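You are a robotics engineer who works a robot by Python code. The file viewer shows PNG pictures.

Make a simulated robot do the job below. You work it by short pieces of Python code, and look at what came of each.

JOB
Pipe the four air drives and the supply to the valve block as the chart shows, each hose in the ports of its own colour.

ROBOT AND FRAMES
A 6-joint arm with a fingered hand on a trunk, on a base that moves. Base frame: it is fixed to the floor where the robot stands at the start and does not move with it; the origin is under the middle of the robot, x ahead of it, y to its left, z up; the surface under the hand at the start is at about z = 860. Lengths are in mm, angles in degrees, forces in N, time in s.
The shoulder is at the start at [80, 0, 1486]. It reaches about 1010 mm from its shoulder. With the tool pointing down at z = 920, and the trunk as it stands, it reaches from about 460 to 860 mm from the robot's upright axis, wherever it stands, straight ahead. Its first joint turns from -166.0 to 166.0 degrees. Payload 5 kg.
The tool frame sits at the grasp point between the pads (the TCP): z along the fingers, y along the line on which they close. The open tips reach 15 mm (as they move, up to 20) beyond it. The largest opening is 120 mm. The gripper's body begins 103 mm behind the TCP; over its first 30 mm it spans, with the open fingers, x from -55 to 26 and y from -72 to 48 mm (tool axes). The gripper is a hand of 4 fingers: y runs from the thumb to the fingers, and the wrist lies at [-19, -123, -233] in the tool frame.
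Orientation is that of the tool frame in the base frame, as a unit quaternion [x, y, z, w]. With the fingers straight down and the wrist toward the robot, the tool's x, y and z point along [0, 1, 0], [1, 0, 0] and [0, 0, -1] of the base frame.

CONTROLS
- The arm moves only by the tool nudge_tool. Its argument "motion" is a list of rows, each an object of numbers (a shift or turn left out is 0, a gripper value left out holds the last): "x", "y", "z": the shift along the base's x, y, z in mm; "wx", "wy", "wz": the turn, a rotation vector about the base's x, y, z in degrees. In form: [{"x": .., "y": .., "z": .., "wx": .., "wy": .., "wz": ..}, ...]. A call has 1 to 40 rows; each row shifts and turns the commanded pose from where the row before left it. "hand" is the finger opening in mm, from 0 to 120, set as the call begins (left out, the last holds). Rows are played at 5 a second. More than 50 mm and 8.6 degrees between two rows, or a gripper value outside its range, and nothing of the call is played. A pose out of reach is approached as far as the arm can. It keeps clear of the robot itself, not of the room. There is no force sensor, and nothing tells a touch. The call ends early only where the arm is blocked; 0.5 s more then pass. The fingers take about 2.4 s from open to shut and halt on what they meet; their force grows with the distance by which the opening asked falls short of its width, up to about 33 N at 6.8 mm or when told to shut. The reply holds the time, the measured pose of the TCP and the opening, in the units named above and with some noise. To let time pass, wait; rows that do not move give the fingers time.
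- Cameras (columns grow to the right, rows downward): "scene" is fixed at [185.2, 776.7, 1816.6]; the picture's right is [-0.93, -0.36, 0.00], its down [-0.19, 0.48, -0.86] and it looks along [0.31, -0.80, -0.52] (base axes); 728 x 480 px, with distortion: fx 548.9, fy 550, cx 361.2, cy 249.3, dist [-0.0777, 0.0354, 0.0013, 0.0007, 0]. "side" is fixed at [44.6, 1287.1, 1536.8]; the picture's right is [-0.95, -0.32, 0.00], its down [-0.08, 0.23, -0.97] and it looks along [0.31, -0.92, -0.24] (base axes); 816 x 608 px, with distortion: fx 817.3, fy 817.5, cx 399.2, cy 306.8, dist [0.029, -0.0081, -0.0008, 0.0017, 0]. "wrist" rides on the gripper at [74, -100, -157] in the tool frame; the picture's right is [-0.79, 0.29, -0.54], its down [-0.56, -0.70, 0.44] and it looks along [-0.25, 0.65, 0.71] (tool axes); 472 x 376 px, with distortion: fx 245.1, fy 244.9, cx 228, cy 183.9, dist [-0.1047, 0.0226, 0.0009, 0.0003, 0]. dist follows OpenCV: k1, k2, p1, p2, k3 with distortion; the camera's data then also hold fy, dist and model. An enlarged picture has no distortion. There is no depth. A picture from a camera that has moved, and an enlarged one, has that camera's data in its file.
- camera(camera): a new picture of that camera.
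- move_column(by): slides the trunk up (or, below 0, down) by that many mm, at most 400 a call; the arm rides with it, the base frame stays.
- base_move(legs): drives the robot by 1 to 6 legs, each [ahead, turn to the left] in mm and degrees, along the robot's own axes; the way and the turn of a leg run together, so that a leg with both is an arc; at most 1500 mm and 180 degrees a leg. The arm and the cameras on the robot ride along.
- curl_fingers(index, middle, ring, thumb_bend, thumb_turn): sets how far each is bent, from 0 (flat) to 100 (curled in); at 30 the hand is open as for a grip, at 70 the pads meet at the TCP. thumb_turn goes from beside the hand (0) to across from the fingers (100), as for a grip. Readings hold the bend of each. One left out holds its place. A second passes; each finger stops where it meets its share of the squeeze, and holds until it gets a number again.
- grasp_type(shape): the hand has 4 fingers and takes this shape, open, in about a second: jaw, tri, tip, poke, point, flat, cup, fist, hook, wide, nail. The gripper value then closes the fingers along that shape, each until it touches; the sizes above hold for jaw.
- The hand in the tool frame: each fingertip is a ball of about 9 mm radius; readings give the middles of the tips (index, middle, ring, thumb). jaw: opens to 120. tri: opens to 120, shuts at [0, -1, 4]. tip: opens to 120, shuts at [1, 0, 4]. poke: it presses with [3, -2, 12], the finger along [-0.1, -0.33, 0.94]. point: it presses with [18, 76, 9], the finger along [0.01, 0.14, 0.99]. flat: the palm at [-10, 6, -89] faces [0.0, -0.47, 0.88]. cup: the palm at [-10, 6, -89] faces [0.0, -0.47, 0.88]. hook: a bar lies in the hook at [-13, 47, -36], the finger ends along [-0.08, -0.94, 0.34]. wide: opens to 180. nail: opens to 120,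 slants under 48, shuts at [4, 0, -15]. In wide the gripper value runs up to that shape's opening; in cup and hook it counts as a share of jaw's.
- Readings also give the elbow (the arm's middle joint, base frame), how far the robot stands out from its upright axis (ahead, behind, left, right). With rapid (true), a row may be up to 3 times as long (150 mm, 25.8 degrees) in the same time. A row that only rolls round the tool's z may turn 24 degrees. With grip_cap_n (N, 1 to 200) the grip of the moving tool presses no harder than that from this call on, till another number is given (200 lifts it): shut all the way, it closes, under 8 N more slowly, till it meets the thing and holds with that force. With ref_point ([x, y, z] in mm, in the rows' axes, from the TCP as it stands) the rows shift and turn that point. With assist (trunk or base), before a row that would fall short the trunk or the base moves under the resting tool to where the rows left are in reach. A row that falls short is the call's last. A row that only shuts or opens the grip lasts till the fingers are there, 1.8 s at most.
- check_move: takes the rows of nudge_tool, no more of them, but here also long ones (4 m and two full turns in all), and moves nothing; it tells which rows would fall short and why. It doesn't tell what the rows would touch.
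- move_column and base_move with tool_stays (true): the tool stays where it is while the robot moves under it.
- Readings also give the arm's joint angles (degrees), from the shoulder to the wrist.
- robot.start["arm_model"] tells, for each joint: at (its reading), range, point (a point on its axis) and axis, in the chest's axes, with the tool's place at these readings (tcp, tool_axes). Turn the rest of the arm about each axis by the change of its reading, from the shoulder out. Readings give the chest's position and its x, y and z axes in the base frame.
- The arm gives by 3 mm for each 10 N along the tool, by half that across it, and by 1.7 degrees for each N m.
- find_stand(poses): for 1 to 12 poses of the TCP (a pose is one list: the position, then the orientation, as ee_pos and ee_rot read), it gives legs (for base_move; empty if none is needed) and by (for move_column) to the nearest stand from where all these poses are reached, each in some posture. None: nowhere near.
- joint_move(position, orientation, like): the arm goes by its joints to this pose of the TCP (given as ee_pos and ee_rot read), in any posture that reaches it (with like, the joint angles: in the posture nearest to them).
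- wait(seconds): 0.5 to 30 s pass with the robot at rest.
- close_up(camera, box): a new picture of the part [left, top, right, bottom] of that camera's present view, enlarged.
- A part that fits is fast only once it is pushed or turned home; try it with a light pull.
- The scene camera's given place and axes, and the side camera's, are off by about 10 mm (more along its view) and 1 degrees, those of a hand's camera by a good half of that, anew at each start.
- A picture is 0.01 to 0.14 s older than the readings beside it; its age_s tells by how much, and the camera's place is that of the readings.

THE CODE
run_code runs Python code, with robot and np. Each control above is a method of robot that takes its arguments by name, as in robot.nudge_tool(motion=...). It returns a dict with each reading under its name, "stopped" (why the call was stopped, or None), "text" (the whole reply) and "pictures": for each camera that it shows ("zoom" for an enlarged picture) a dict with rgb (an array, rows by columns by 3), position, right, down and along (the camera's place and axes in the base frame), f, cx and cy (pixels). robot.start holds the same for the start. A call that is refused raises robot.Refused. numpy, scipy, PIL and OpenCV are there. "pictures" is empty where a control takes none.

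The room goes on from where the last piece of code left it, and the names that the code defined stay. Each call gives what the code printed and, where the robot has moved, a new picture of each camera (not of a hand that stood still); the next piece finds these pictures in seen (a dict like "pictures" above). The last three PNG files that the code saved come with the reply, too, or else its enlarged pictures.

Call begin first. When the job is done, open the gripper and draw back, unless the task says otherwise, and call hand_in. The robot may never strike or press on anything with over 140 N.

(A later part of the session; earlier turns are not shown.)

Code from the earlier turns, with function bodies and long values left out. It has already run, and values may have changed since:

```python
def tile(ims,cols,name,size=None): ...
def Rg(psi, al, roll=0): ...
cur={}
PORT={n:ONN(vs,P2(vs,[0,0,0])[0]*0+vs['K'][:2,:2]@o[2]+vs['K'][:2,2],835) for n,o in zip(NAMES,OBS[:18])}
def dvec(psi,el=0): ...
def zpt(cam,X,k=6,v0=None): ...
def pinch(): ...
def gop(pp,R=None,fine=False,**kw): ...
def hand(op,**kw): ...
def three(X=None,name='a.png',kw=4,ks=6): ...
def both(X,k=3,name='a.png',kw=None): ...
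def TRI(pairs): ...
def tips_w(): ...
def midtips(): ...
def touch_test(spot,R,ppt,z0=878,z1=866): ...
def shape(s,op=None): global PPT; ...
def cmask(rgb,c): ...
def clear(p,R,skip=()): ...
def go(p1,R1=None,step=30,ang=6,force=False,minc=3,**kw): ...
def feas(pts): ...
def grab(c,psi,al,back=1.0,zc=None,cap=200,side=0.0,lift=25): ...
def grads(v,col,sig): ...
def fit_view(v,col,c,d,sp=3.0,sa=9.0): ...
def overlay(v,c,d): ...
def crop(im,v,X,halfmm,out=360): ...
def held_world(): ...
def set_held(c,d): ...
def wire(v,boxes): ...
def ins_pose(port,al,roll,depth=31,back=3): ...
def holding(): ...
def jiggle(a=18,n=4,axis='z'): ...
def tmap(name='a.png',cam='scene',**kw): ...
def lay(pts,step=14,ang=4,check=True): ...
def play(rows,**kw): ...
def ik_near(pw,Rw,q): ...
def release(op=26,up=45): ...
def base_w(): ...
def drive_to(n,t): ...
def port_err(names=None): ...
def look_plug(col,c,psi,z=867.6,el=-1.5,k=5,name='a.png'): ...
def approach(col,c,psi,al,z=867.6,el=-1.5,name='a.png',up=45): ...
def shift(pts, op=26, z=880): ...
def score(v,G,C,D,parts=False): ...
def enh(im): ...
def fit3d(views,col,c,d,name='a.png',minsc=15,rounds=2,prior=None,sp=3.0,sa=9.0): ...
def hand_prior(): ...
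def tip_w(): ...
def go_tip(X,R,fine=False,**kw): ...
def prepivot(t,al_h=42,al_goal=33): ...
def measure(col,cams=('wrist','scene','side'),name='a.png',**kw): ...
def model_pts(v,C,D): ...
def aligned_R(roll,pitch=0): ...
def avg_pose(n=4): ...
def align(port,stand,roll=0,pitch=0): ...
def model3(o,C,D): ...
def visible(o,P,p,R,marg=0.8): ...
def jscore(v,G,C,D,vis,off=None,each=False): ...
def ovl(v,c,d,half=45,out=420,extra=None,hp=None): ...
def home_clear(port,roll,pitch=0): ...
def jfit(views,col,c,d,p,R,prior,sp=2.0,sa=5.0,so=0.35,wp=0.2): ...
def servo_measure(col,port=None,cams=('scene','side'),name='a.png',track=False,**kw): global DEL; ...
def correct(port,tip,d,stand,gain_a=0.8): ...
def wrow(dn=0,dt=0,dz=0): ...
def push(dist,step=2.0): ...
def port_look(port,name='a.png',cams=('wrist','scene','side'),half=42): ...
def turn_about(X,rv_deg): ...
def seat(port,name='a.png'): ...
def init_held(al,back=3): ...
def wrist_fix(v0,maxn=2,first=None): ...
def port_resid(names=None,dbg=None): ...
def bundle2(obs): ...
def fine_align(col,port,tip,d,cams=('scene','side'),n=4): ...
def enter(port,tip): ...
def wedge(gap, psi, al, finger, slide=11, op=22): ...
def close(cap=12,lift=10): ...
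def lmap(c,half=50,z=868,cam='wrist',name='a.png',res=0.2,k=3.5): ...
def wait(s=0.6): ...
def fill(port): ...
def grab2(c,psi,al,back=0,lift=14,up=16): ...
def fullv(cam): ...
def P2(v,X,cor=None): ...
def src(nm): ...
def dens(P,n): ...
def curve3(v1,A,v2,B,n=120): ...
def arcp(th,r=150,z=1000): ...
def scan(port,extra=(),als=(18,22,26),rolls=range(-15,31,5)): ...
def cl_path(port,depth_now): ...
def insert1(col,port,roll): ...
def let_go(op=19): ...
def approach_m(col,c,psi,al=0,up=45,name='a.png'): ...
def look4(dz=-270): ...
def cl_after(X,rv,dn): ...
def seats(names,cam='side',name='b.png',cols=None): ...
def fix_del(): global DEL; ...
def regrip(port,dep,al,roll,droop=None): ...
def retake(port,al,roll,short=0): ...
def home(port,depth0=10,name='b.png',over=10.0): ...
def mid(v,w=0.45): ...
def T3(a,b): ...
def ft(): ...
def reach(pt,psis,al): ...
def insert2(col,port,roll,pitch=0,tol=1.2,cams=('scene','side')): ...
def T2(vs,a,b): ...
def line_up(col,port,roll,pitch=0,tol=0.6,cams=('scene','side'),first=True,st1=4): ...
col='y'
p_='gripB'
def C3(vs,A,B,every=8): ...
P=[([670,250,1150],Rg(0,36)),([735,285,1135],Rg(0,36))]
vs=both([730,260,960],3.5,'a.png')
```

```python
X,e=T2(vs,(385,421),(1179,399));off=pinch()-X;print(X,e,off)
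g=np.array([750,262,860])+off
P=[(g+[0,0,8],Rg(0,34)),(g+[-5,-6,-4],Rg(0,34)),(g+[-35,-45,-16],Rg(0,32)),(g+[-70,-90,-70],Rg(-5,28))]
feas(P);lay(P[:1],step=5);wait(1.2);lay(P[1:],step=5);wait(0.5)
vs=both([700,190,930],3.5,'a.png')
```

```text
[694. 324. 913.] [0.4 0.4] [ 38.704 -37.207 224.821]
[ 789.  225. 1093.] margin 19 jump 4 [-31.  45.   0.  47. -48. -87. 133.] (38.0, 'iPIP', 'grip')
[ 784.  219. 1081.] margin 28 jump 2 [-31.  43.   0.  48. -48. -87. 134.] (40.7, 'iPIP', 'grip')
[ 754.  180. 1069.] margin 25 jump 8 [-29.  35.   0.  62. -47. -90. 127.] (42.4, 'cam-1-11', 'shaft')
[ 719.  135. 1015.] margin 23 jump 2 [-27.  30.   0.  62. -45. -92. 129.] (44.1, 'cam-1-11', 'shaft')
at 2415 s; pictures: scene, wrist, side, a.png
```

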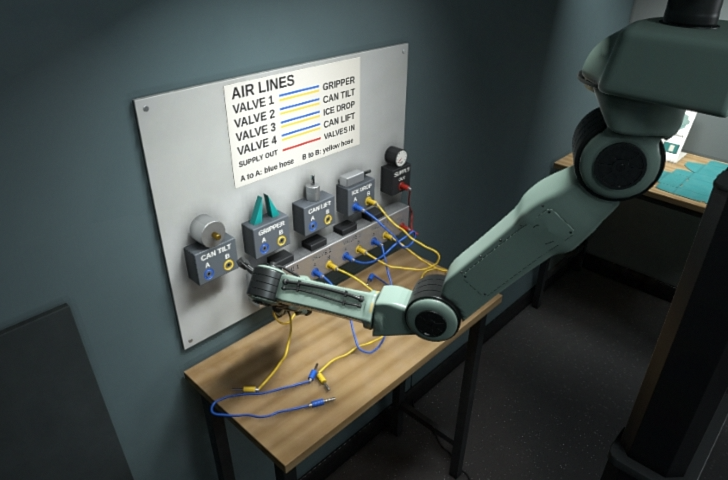

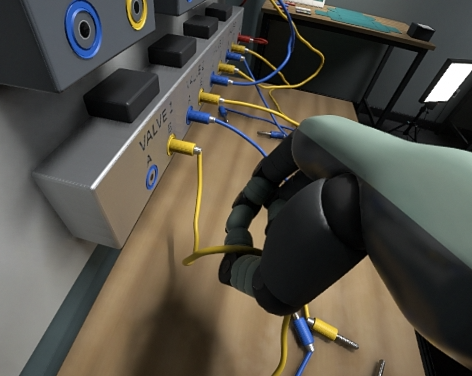

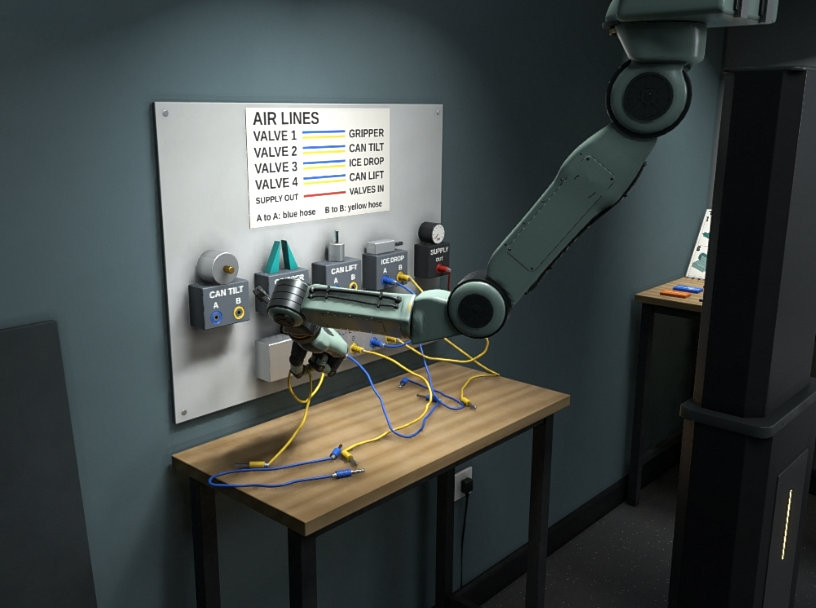

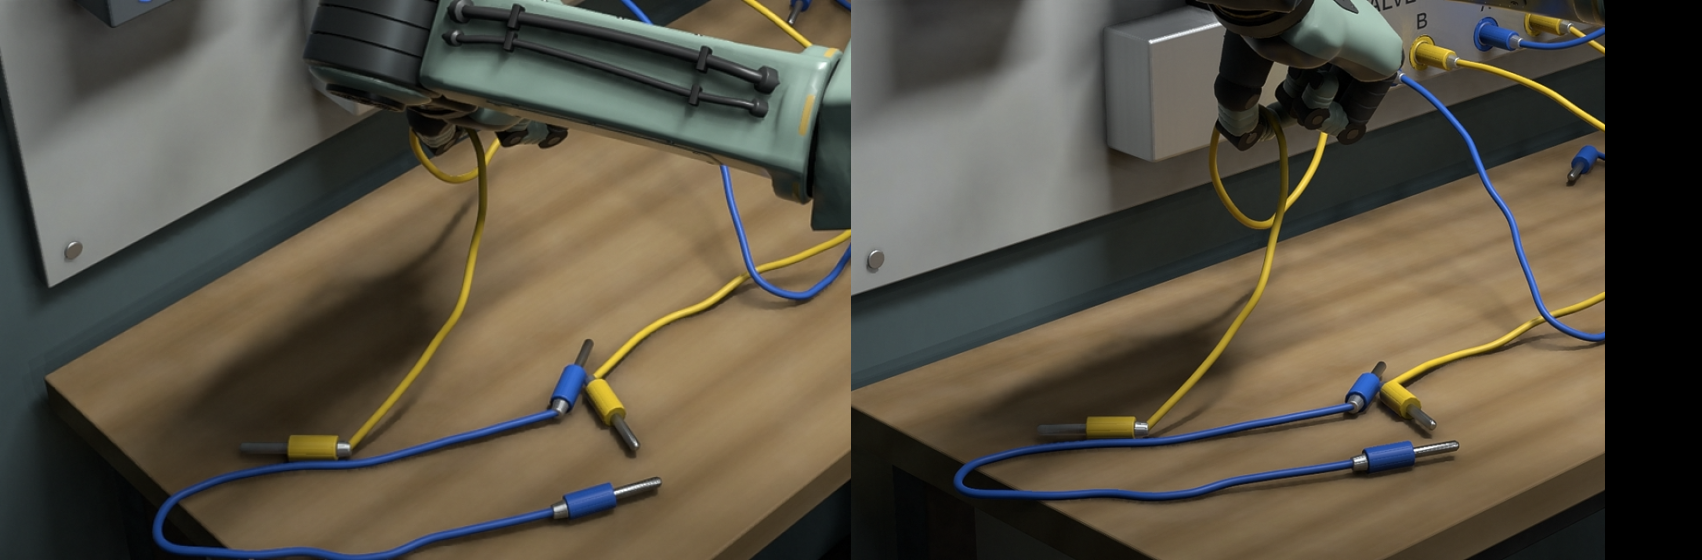

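```python
P=[([660,130,985],Rg(-15,25)),([625,130,950],Rg(-20,22))]
feas(P);lay(P,step=5);wait(0.5)
vs=both([690,170,920],3.5,'a.png')
```

```text
[660 130 985] margin 15 jump 3 [ -29.   27.    0.   63.  -43. -100.  138.] (74.5, 'cam-1-1-1', 'shaft')
[625 130 950] margin 13 jump 3 [ -29.   26.    0.   60.  -39. -102.  144.] (91.2, 'rPIP', 'table')
at 2423 s; pictures: scene, wrist, side, a.png
```

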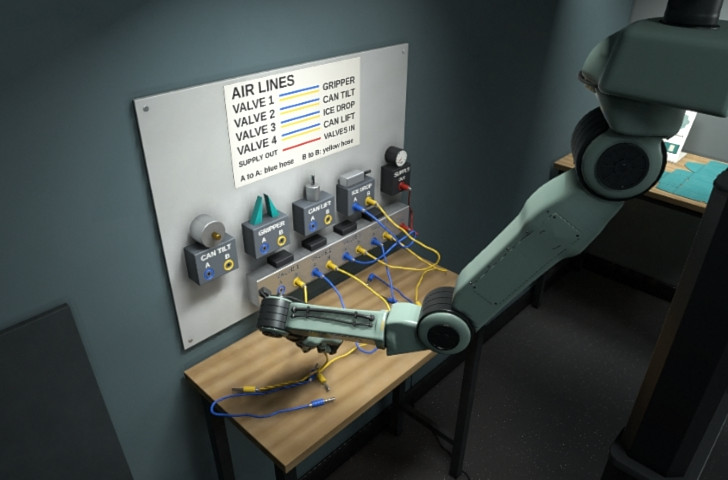

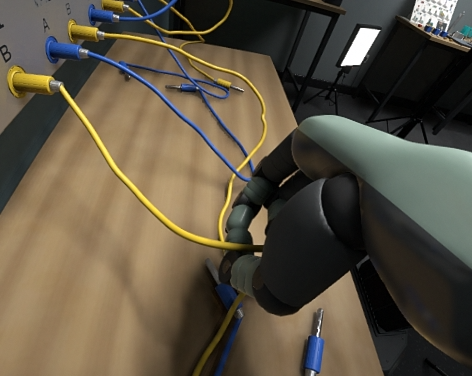

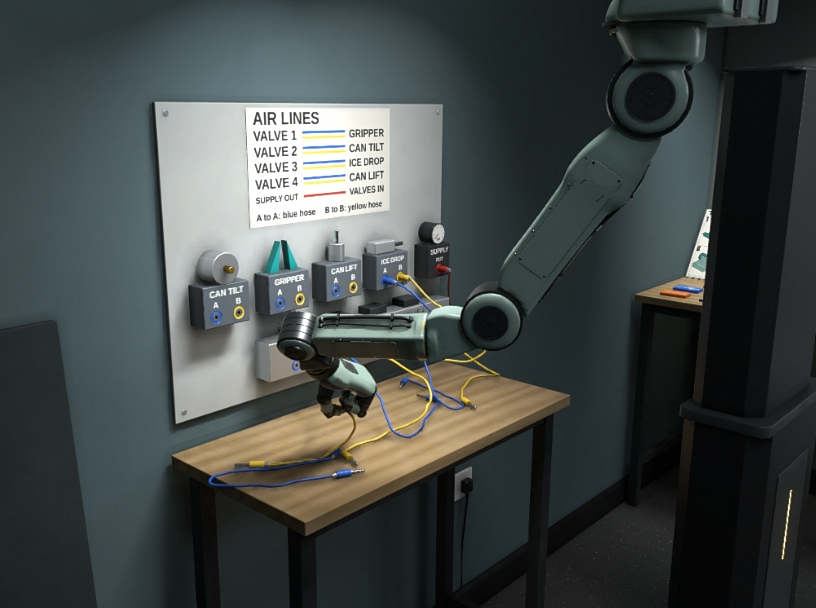

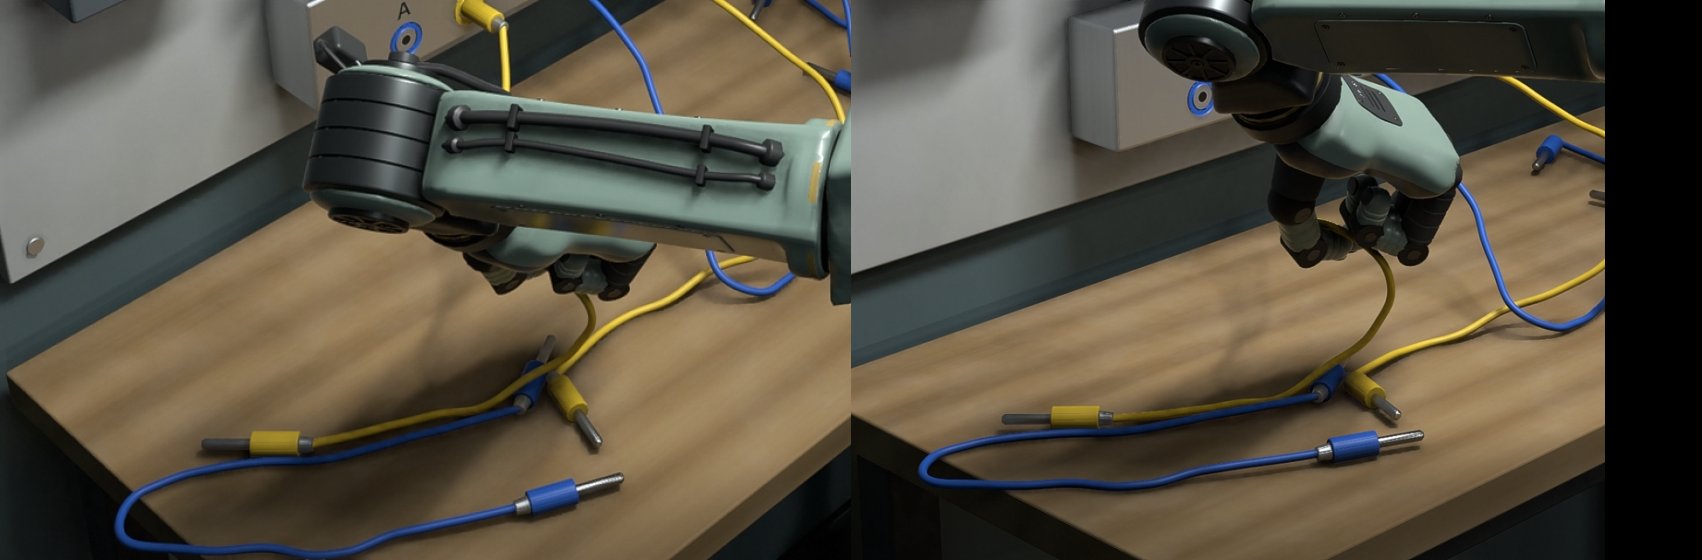

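```python
lay([([625,95,925],Rg(-20,15))],step=5)
hand(80,grip_cap_n=200);wait(0.5)
v1=zpt('side',[650,130,900],4)
gop([625,95,1000],Rg(-10,20),step=10);wait(0.3)
v2=zpt('side',[650,130,900],4)
tile([v1['rgb'],v2['rgb']],2,'b.png',500)
```

```text
opening 80.0 [-0.2, 48.7, 5.0] [-0.6, -50.1, 4.3]
at 2432 s; pictures: scene, wrist, side, b.png
```

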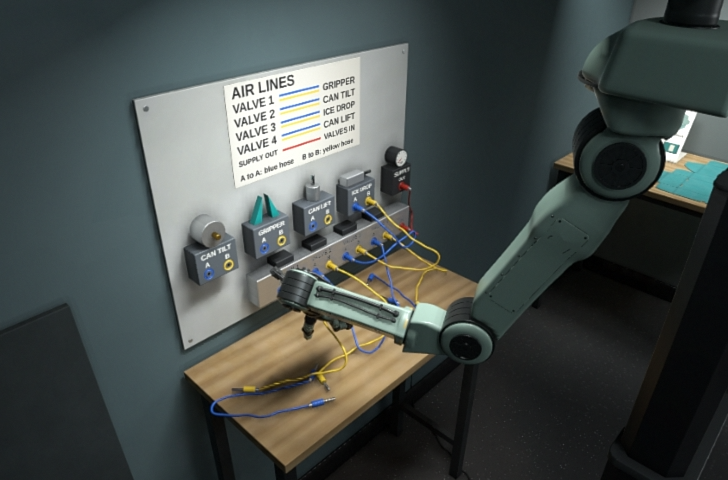

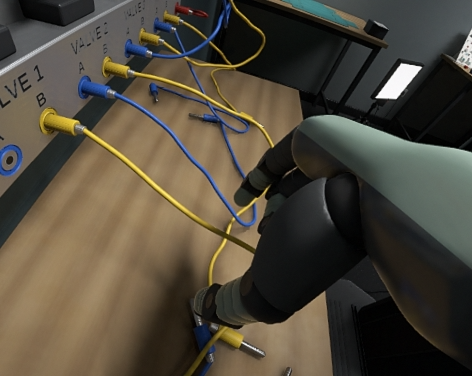

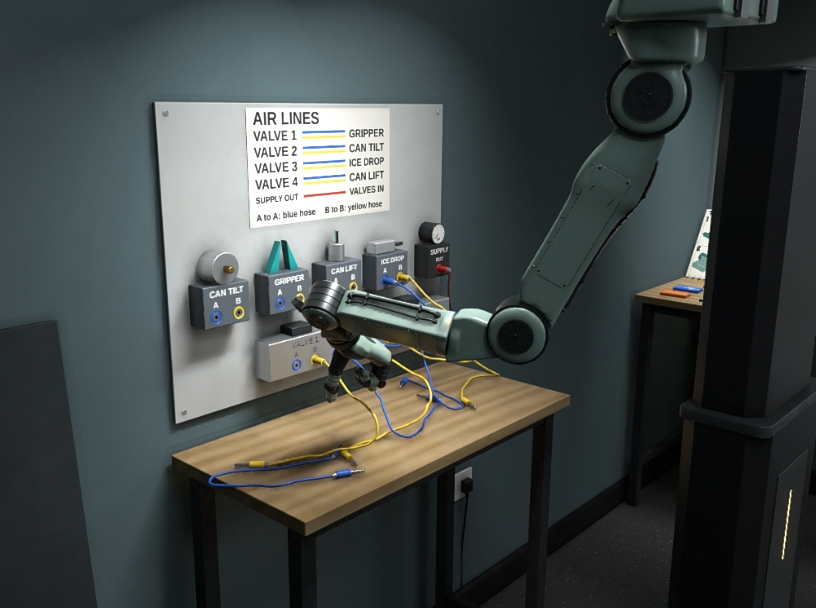

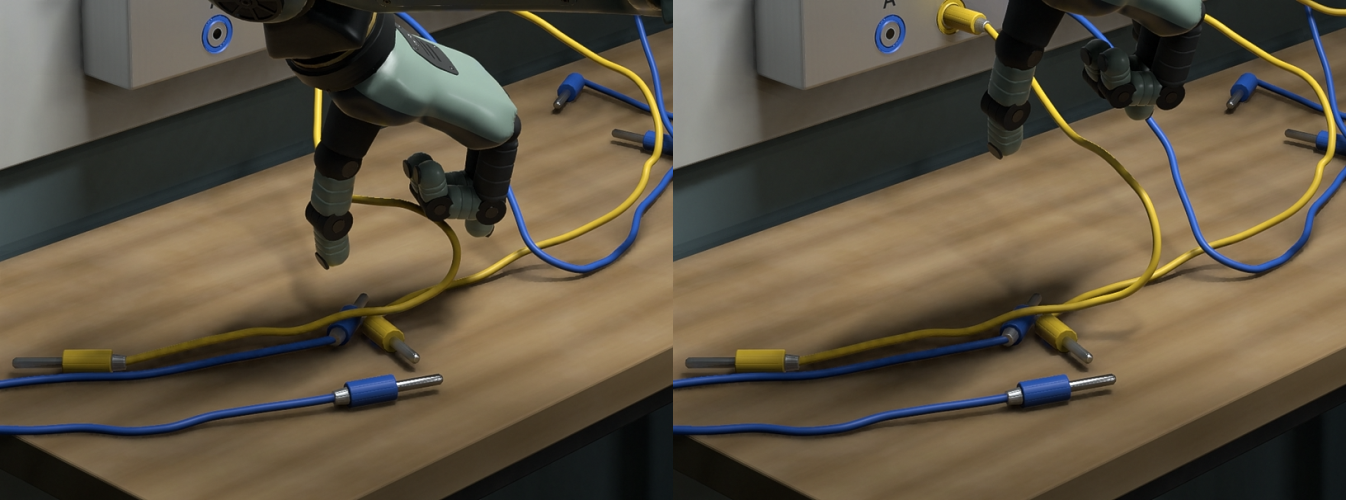

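```python
hand(26,grip_cap_n=200)
gop([570,40,1200],Rg(45,20))
drive_to(10,170)
gop([640,240,1000],Rg(50,22));wait(0.5)
lmap([700,290],70,res=0.25,k=2.6,name='a.png');
```

```text
opening 26.2 [4.4, 23.0, -14.9] [4.3, -23.4, -15.7]
base [ 11.8 169.6  -1.2] ['stands out: [616.0, 296.0, 338.0, 338.0]']
at 2451 s; pictures: scene, wrist, side, a.png
```

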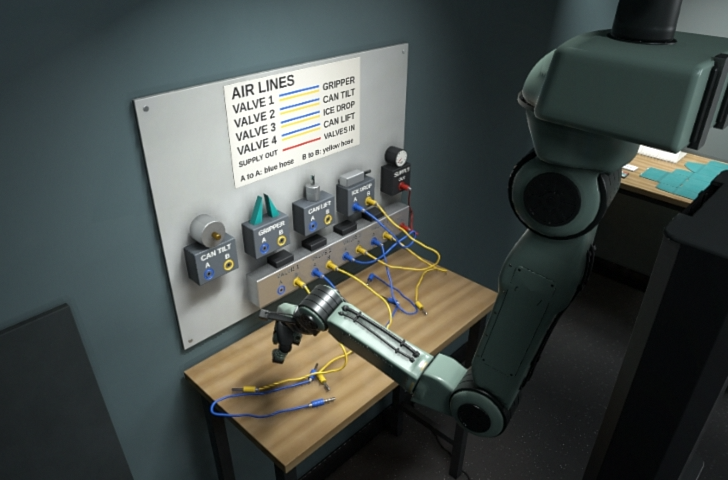

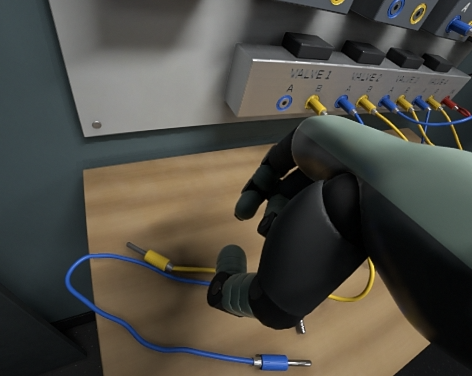

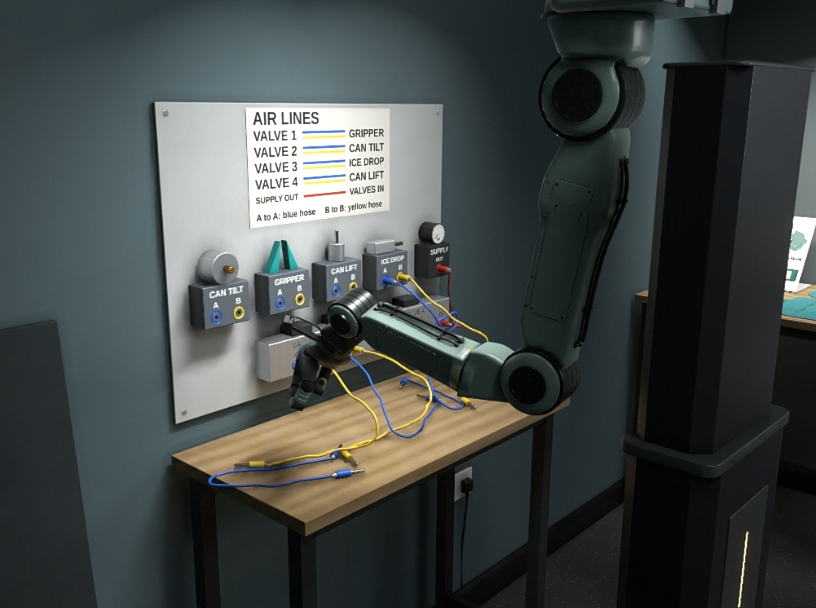

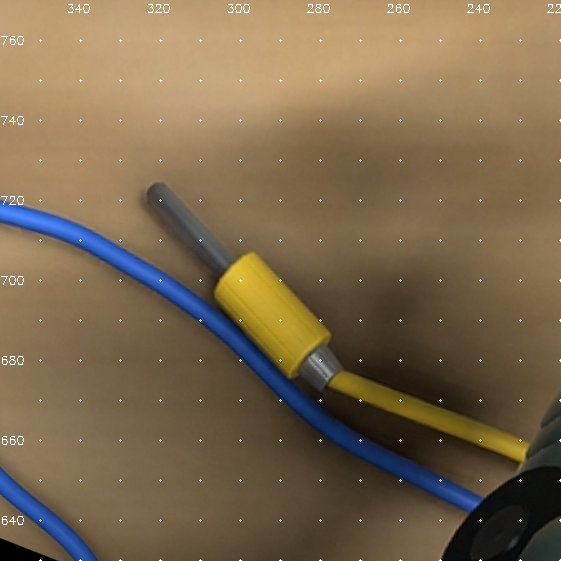

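```python
c,psi=approach(col,[691,292],42,22)
R=Rg(psi,22);g=c-2*dvec(psi);g[2]=876.5
gop(g+[0,0,18],R,fine=True);gop(g,R,step=5,fine=True)
g2=g+36*dvec(psi-90)+[0,0,-1]
gop(g2,R,step=4);wait(0.6)
lmap(g2[:2],50,res=0.2,k=3.5,name='b.png');print(g2)
```

```text
plug [690.3 291.2 867.6  42.7  -1.4] err 0.15
[713.237 263.39  875.5  ]
at 2462 s; pictures: scene, wrist, side, a.png, b.png
```

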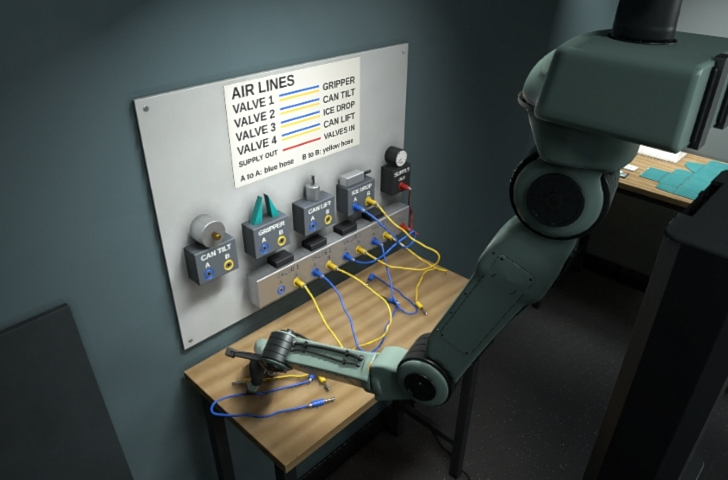

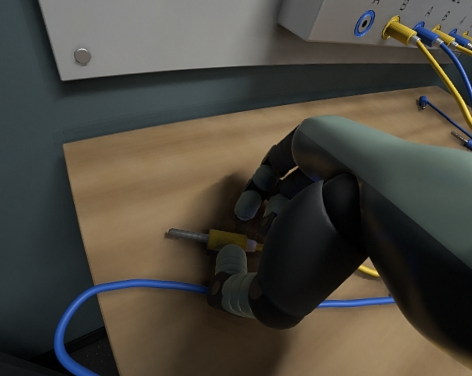

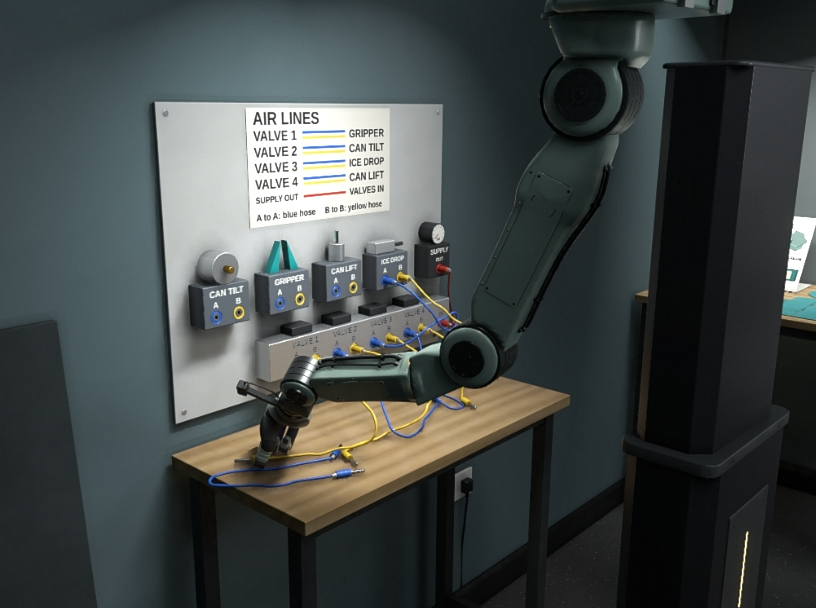

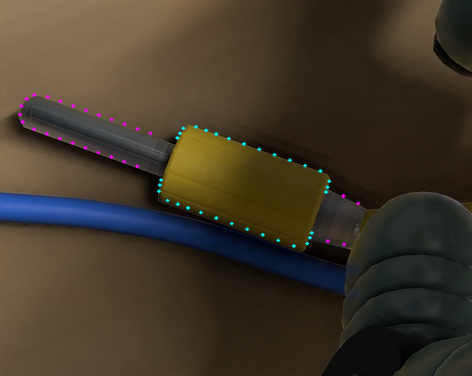

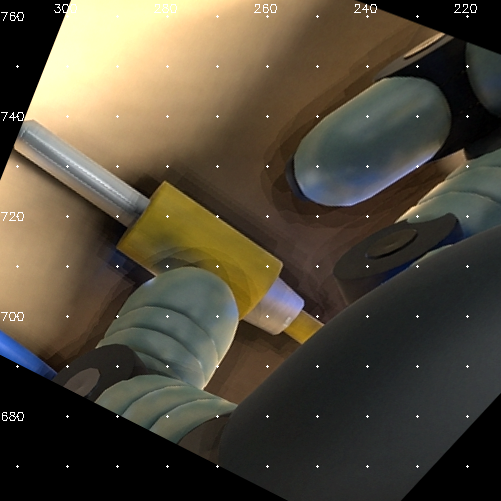

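```python
c,psi=look_plug(col,[712,273],56,name='a.png')
R=Rg(psi,22);g=c-3*dvec(psi)+5*dvec(psi-90);g[2]=875.5
gop(g,R,step=3,ang=3,fine=True)
play([dict(z=-3.0),dict(z=-3.0),{}]);print(pinch()-g)
close(200,22);init_held(22)
three(name='b.png');
```

```text
plug [712.9 274.  867.6  69.3  -1.5] err 1.46
Traceback (most recent call last):
  File "code331", line 1, in <module>
    c,psi=look_plug(col,[712,273],56,name='a.png')
          ~~~~~~~~~^^^^^^^^^^^^^^^^^^^^^^^^^^^^^^^
  File "code49", line 6, in look_plug
    assert e<0.8 and np.linalg.norm(x[:2]-np.array(c[:2]))<12,'doubtful fit'
           ^^^^^^^^^^^^^^^^^^^^^^^^^^^^^^^^^^^^^^^^^^^^^^^^^^
AssertionError: doubtful fit
at 2462 s; pictures: scene, wrist, side, a.png
```

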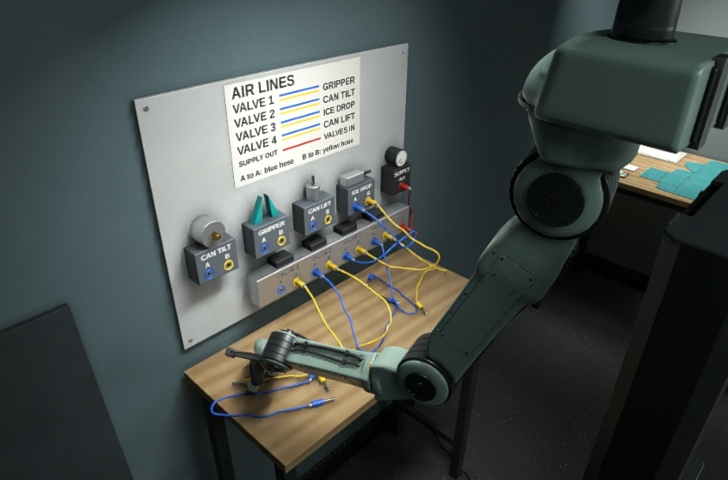

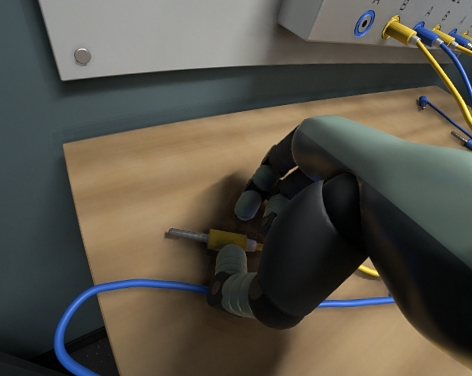

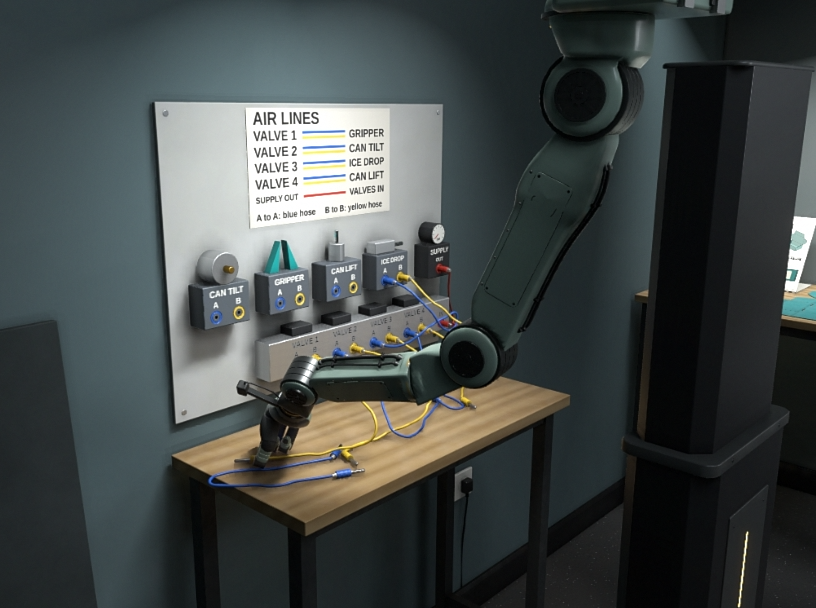

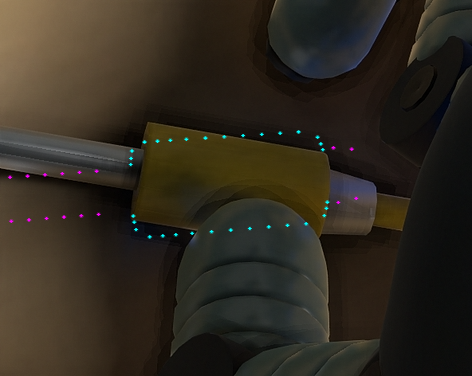

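```python
c=np.array([712,273,867.6]);psi=55
R=Rg(psi,22);g=c-3*dvec(psi)+6*dvec(psi-90);g[2]=875.5
gop(g,R,step=3,ang=3,fine=True)
play([dict(z=-3.0),dict(z=-3.0),{}]);print(pinch()-g)
close(200,22);init_held(22)
three(name='b.png');
```

```text
[-0.184  0.009 -4.724]
closed 5.7 [5.0, 9.8, -14.2] [2.5, -15.8, -17.2]
lifted 5.0
at 2470 s; pictures: scene, wrist, side, b.png
```

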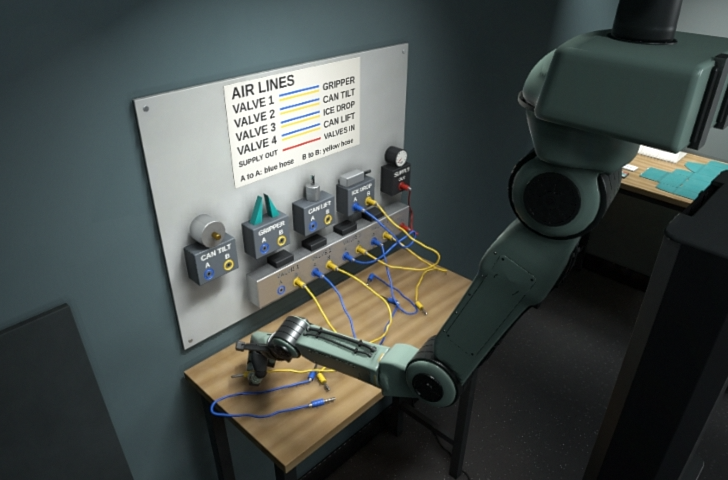

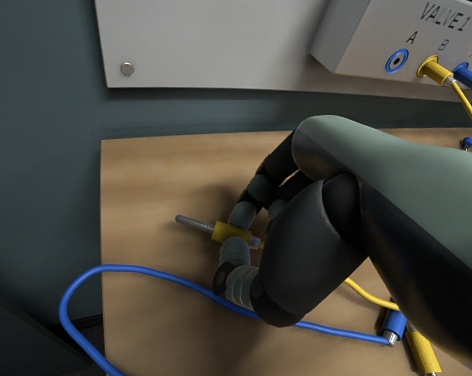

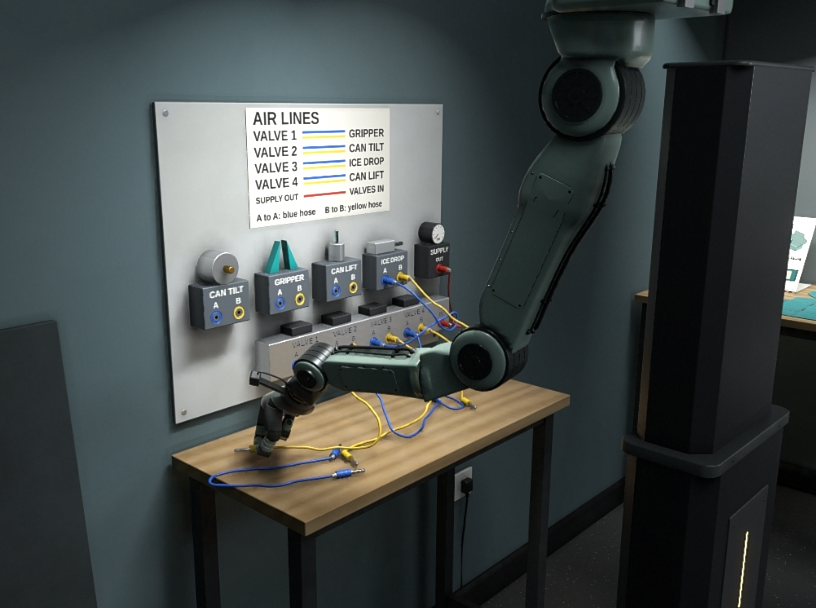

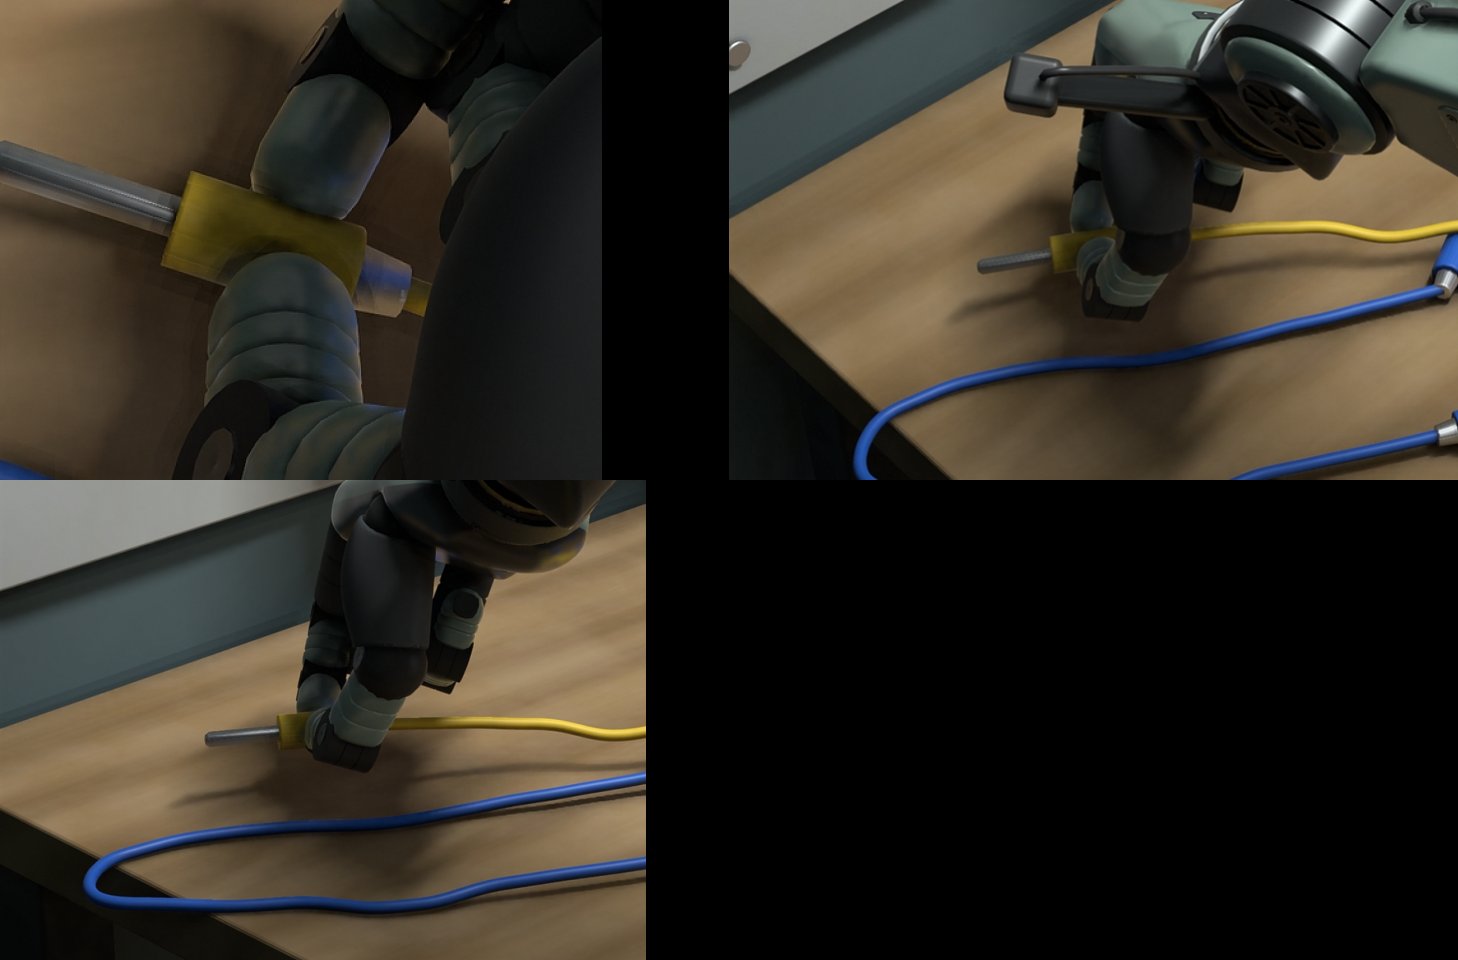

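```python
scan('gripB',als=(14,18,22),rolls=range(-15,16,5))
P=[([700,255,980],Rg(40,22)),([690,170,1090],Rg(15,22))]
lay(P,step=9);print(cur['opening'],ft())
go_tip(PORT[p_]+[-40,0,0],Rg(5,22,0),step=8);wait(0.8)
tip,d,vv=servo_measure(col,p_,sp=2.5,sa=6);print(cur['opening'],ft())
```

```text
gripB ()
  al 14 [(-15, -2.3, 'cam-11-1'), (-10, 6.6, 'cam-1-1-1'), (-5, 6.6, 'cam-1-1-1'), (0, 6.6, 'cam-1-1-1'), (5, 6.6, 'cam-1-1-1'), (10, 6.6, 'cam-1-1-1'), (15, 6.6, 'cam-1-1-1')]
  al 18 [(-15, -0.0, 'cam-11-1'), (-10, 14.5, 'cam-11-1'), (-5, 18.4, 'tMCP'), (0, 18.4, 'tMCP'), (5, 18.4, 'tMCP'), (10, 18.4, 'tMCP'), (15, 17.8, 'iPIP')]
  al 22 [(-15, 0.5, 'cam-111'), (-10, 15.3, 'cam-111'), (-5, 21.3, 'tMCP'), (0, 21.3, 'tMCP'), (5, 21.3, 'tMCP'), (10, 20.9, 'iPIP'), (15, 19.9, 'iPIP')]
4.9 26.7
del [-0.9 -0.5 -0.1] ['gripB', 'gripA'] [('wr', 56, 0.64), ('sc', 23, 0.27), ('si', 23, 0.37)] off [ 3.7 -2.2  6.8] al 23.4 yaw -0.3
  tip-port [-36.2   0.9  -2. ] dir t 5.4 z -1.6
4.9 26.8
at 2480 s; pictures: scene, wrist, side, a.png
```

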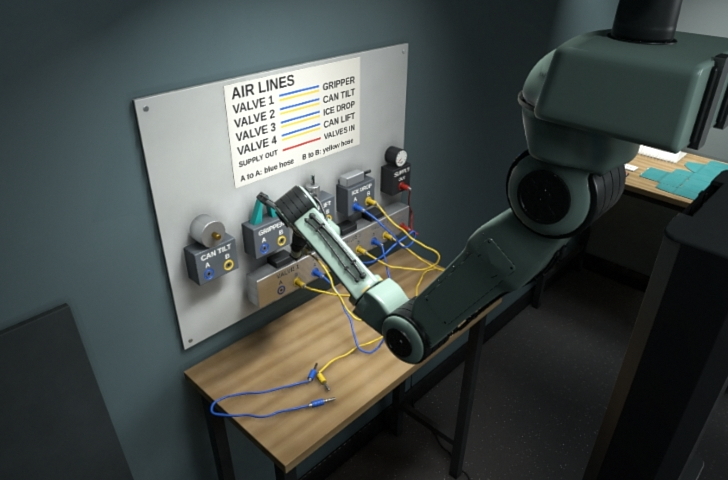

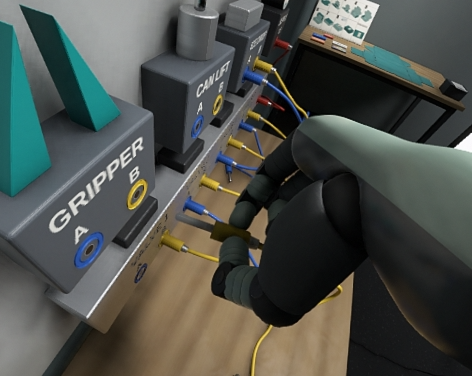

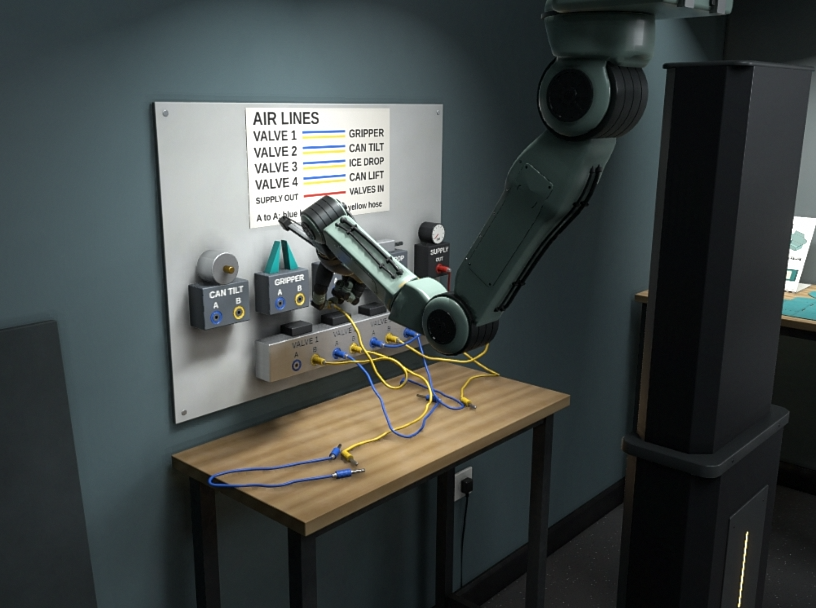

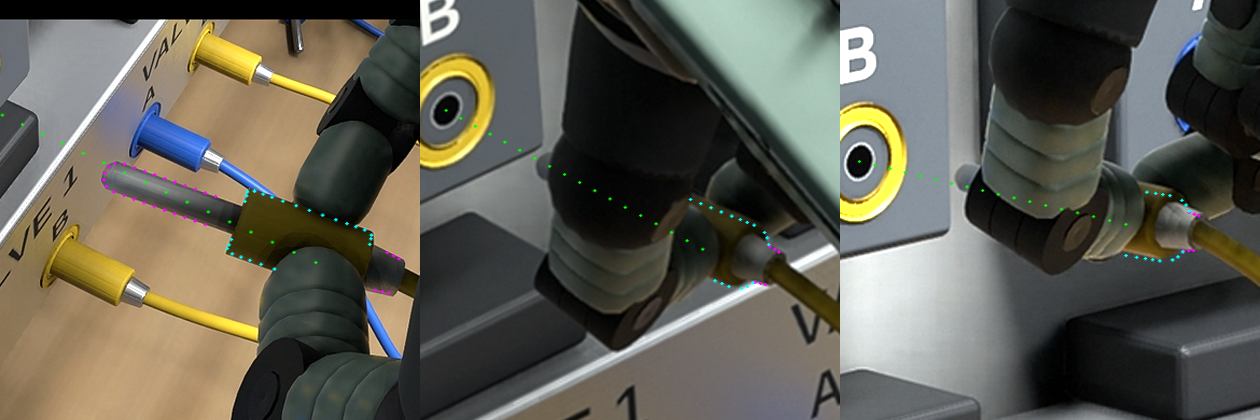

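```python
ok,st=line_up(col,p_,14,0)
```

```text
del [-0.4  1.1 -0.2] ['gripA', 'liftA'] [('wr', 56, 0.67), ('sc', 27, 0.19), ('si', 28, 0.18)] off [ 4.4 -1.3  6. ] al 23.1 yaw -0.6
  tip-port [-12.9   0.4   1.9] dir t 0.5 z 0.1
del [-1.5  0.9 -0. ] ['gripA', 'liftA'] [('wr', 57, 0.61), ('sc', 26, 0.2), ('si', 28, 0.21)] off [ 6.1 -1.9  6.4] al 22.8 yaw -1.0
  tip-port [-7.4  0.2 -1.1] dir t 0.4 z 0.4
del [-1.2  1.  -0.6] ['gripA', 'liftA'] [('wr', 56, 0.67), ('sc', 26, 0.18), ('si', 28, 0.2)] off [ 5.  -2.2  5.9] al 23.0 yaw -0.6
  tip-port [-4.2 -0.1 -0.4] dir t -0.0 z 0.2
True 4.9 [(10, (44.2, 'iPIP', 'lift')), (20, (34.5, 'iPIP', 'lift')), (30, (25.1, 'iPIP', 'lift')), (33, (22.4, 'iPIP', 'lift'))]
at 2487 s; pictures: scene, wrist, side, a.png
```

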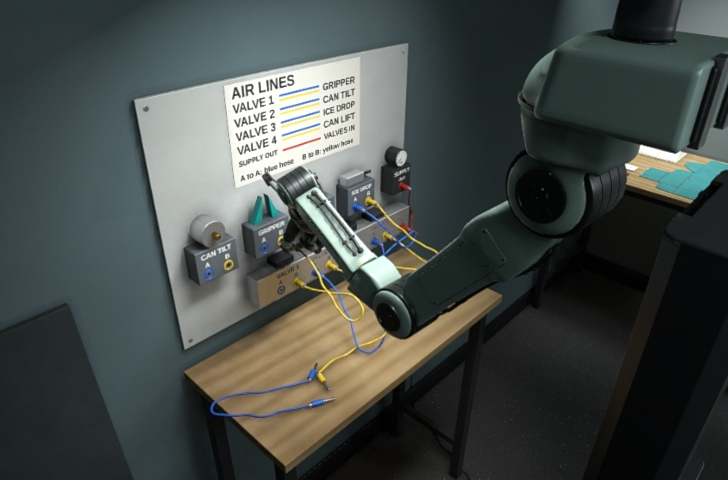

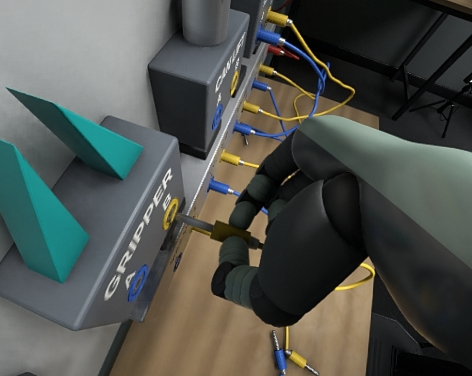

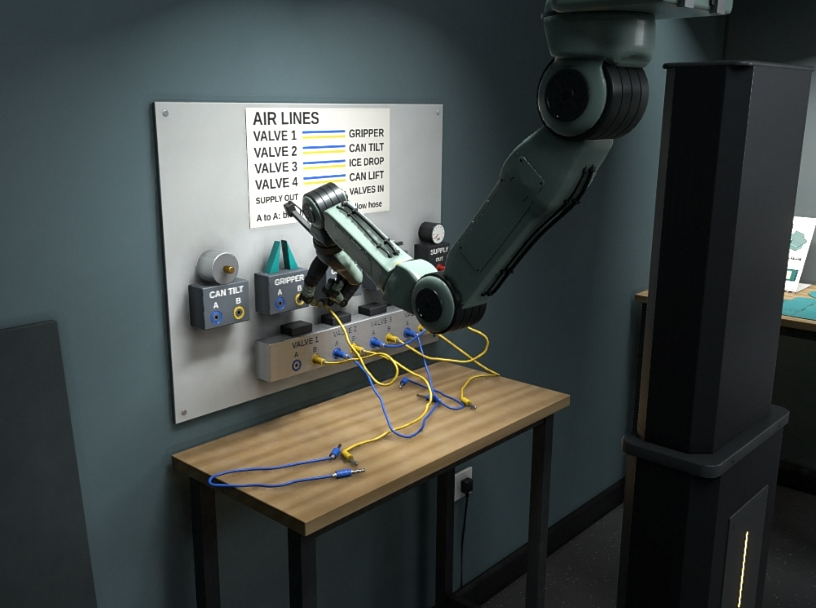

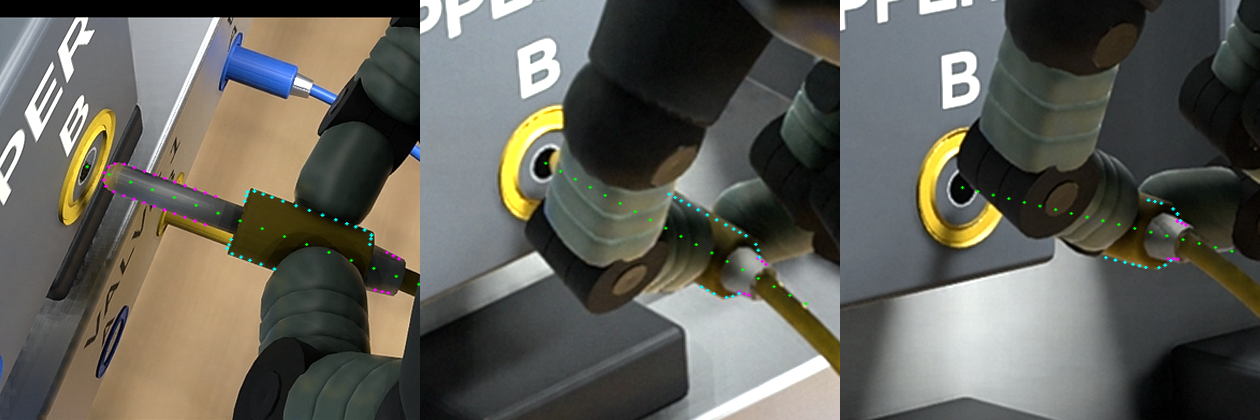

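```python
def enter7(port,st):
    m=push(st+7);dep=m[0]-st;print('depth',dep);port_look(port,'a.png');return dep
dep=enter7(p_,st)
if dep>5.3:
    dep+=push(4)[0];print(dep);port_look(p_,'b.png')
```

```text
push 11.227533170695551 moved [11.8 -2.3  0.5] rot [ 0.1  0.1 -0.1] 4.8 [5.0, 9.8, -14.2] [2.7, -17.0, -16.2]
depth 7.6133701579589115
push 4 moved [3.7 0.9 0.4] rot [-0.1  0.1  0.1] 3.7 [5.0, 9.9, -13.9] [2.1, -15.6, -15.6]
11.281811137041814
at 2490 s; pictures: scene, wrist, side, a.png, b.png
```

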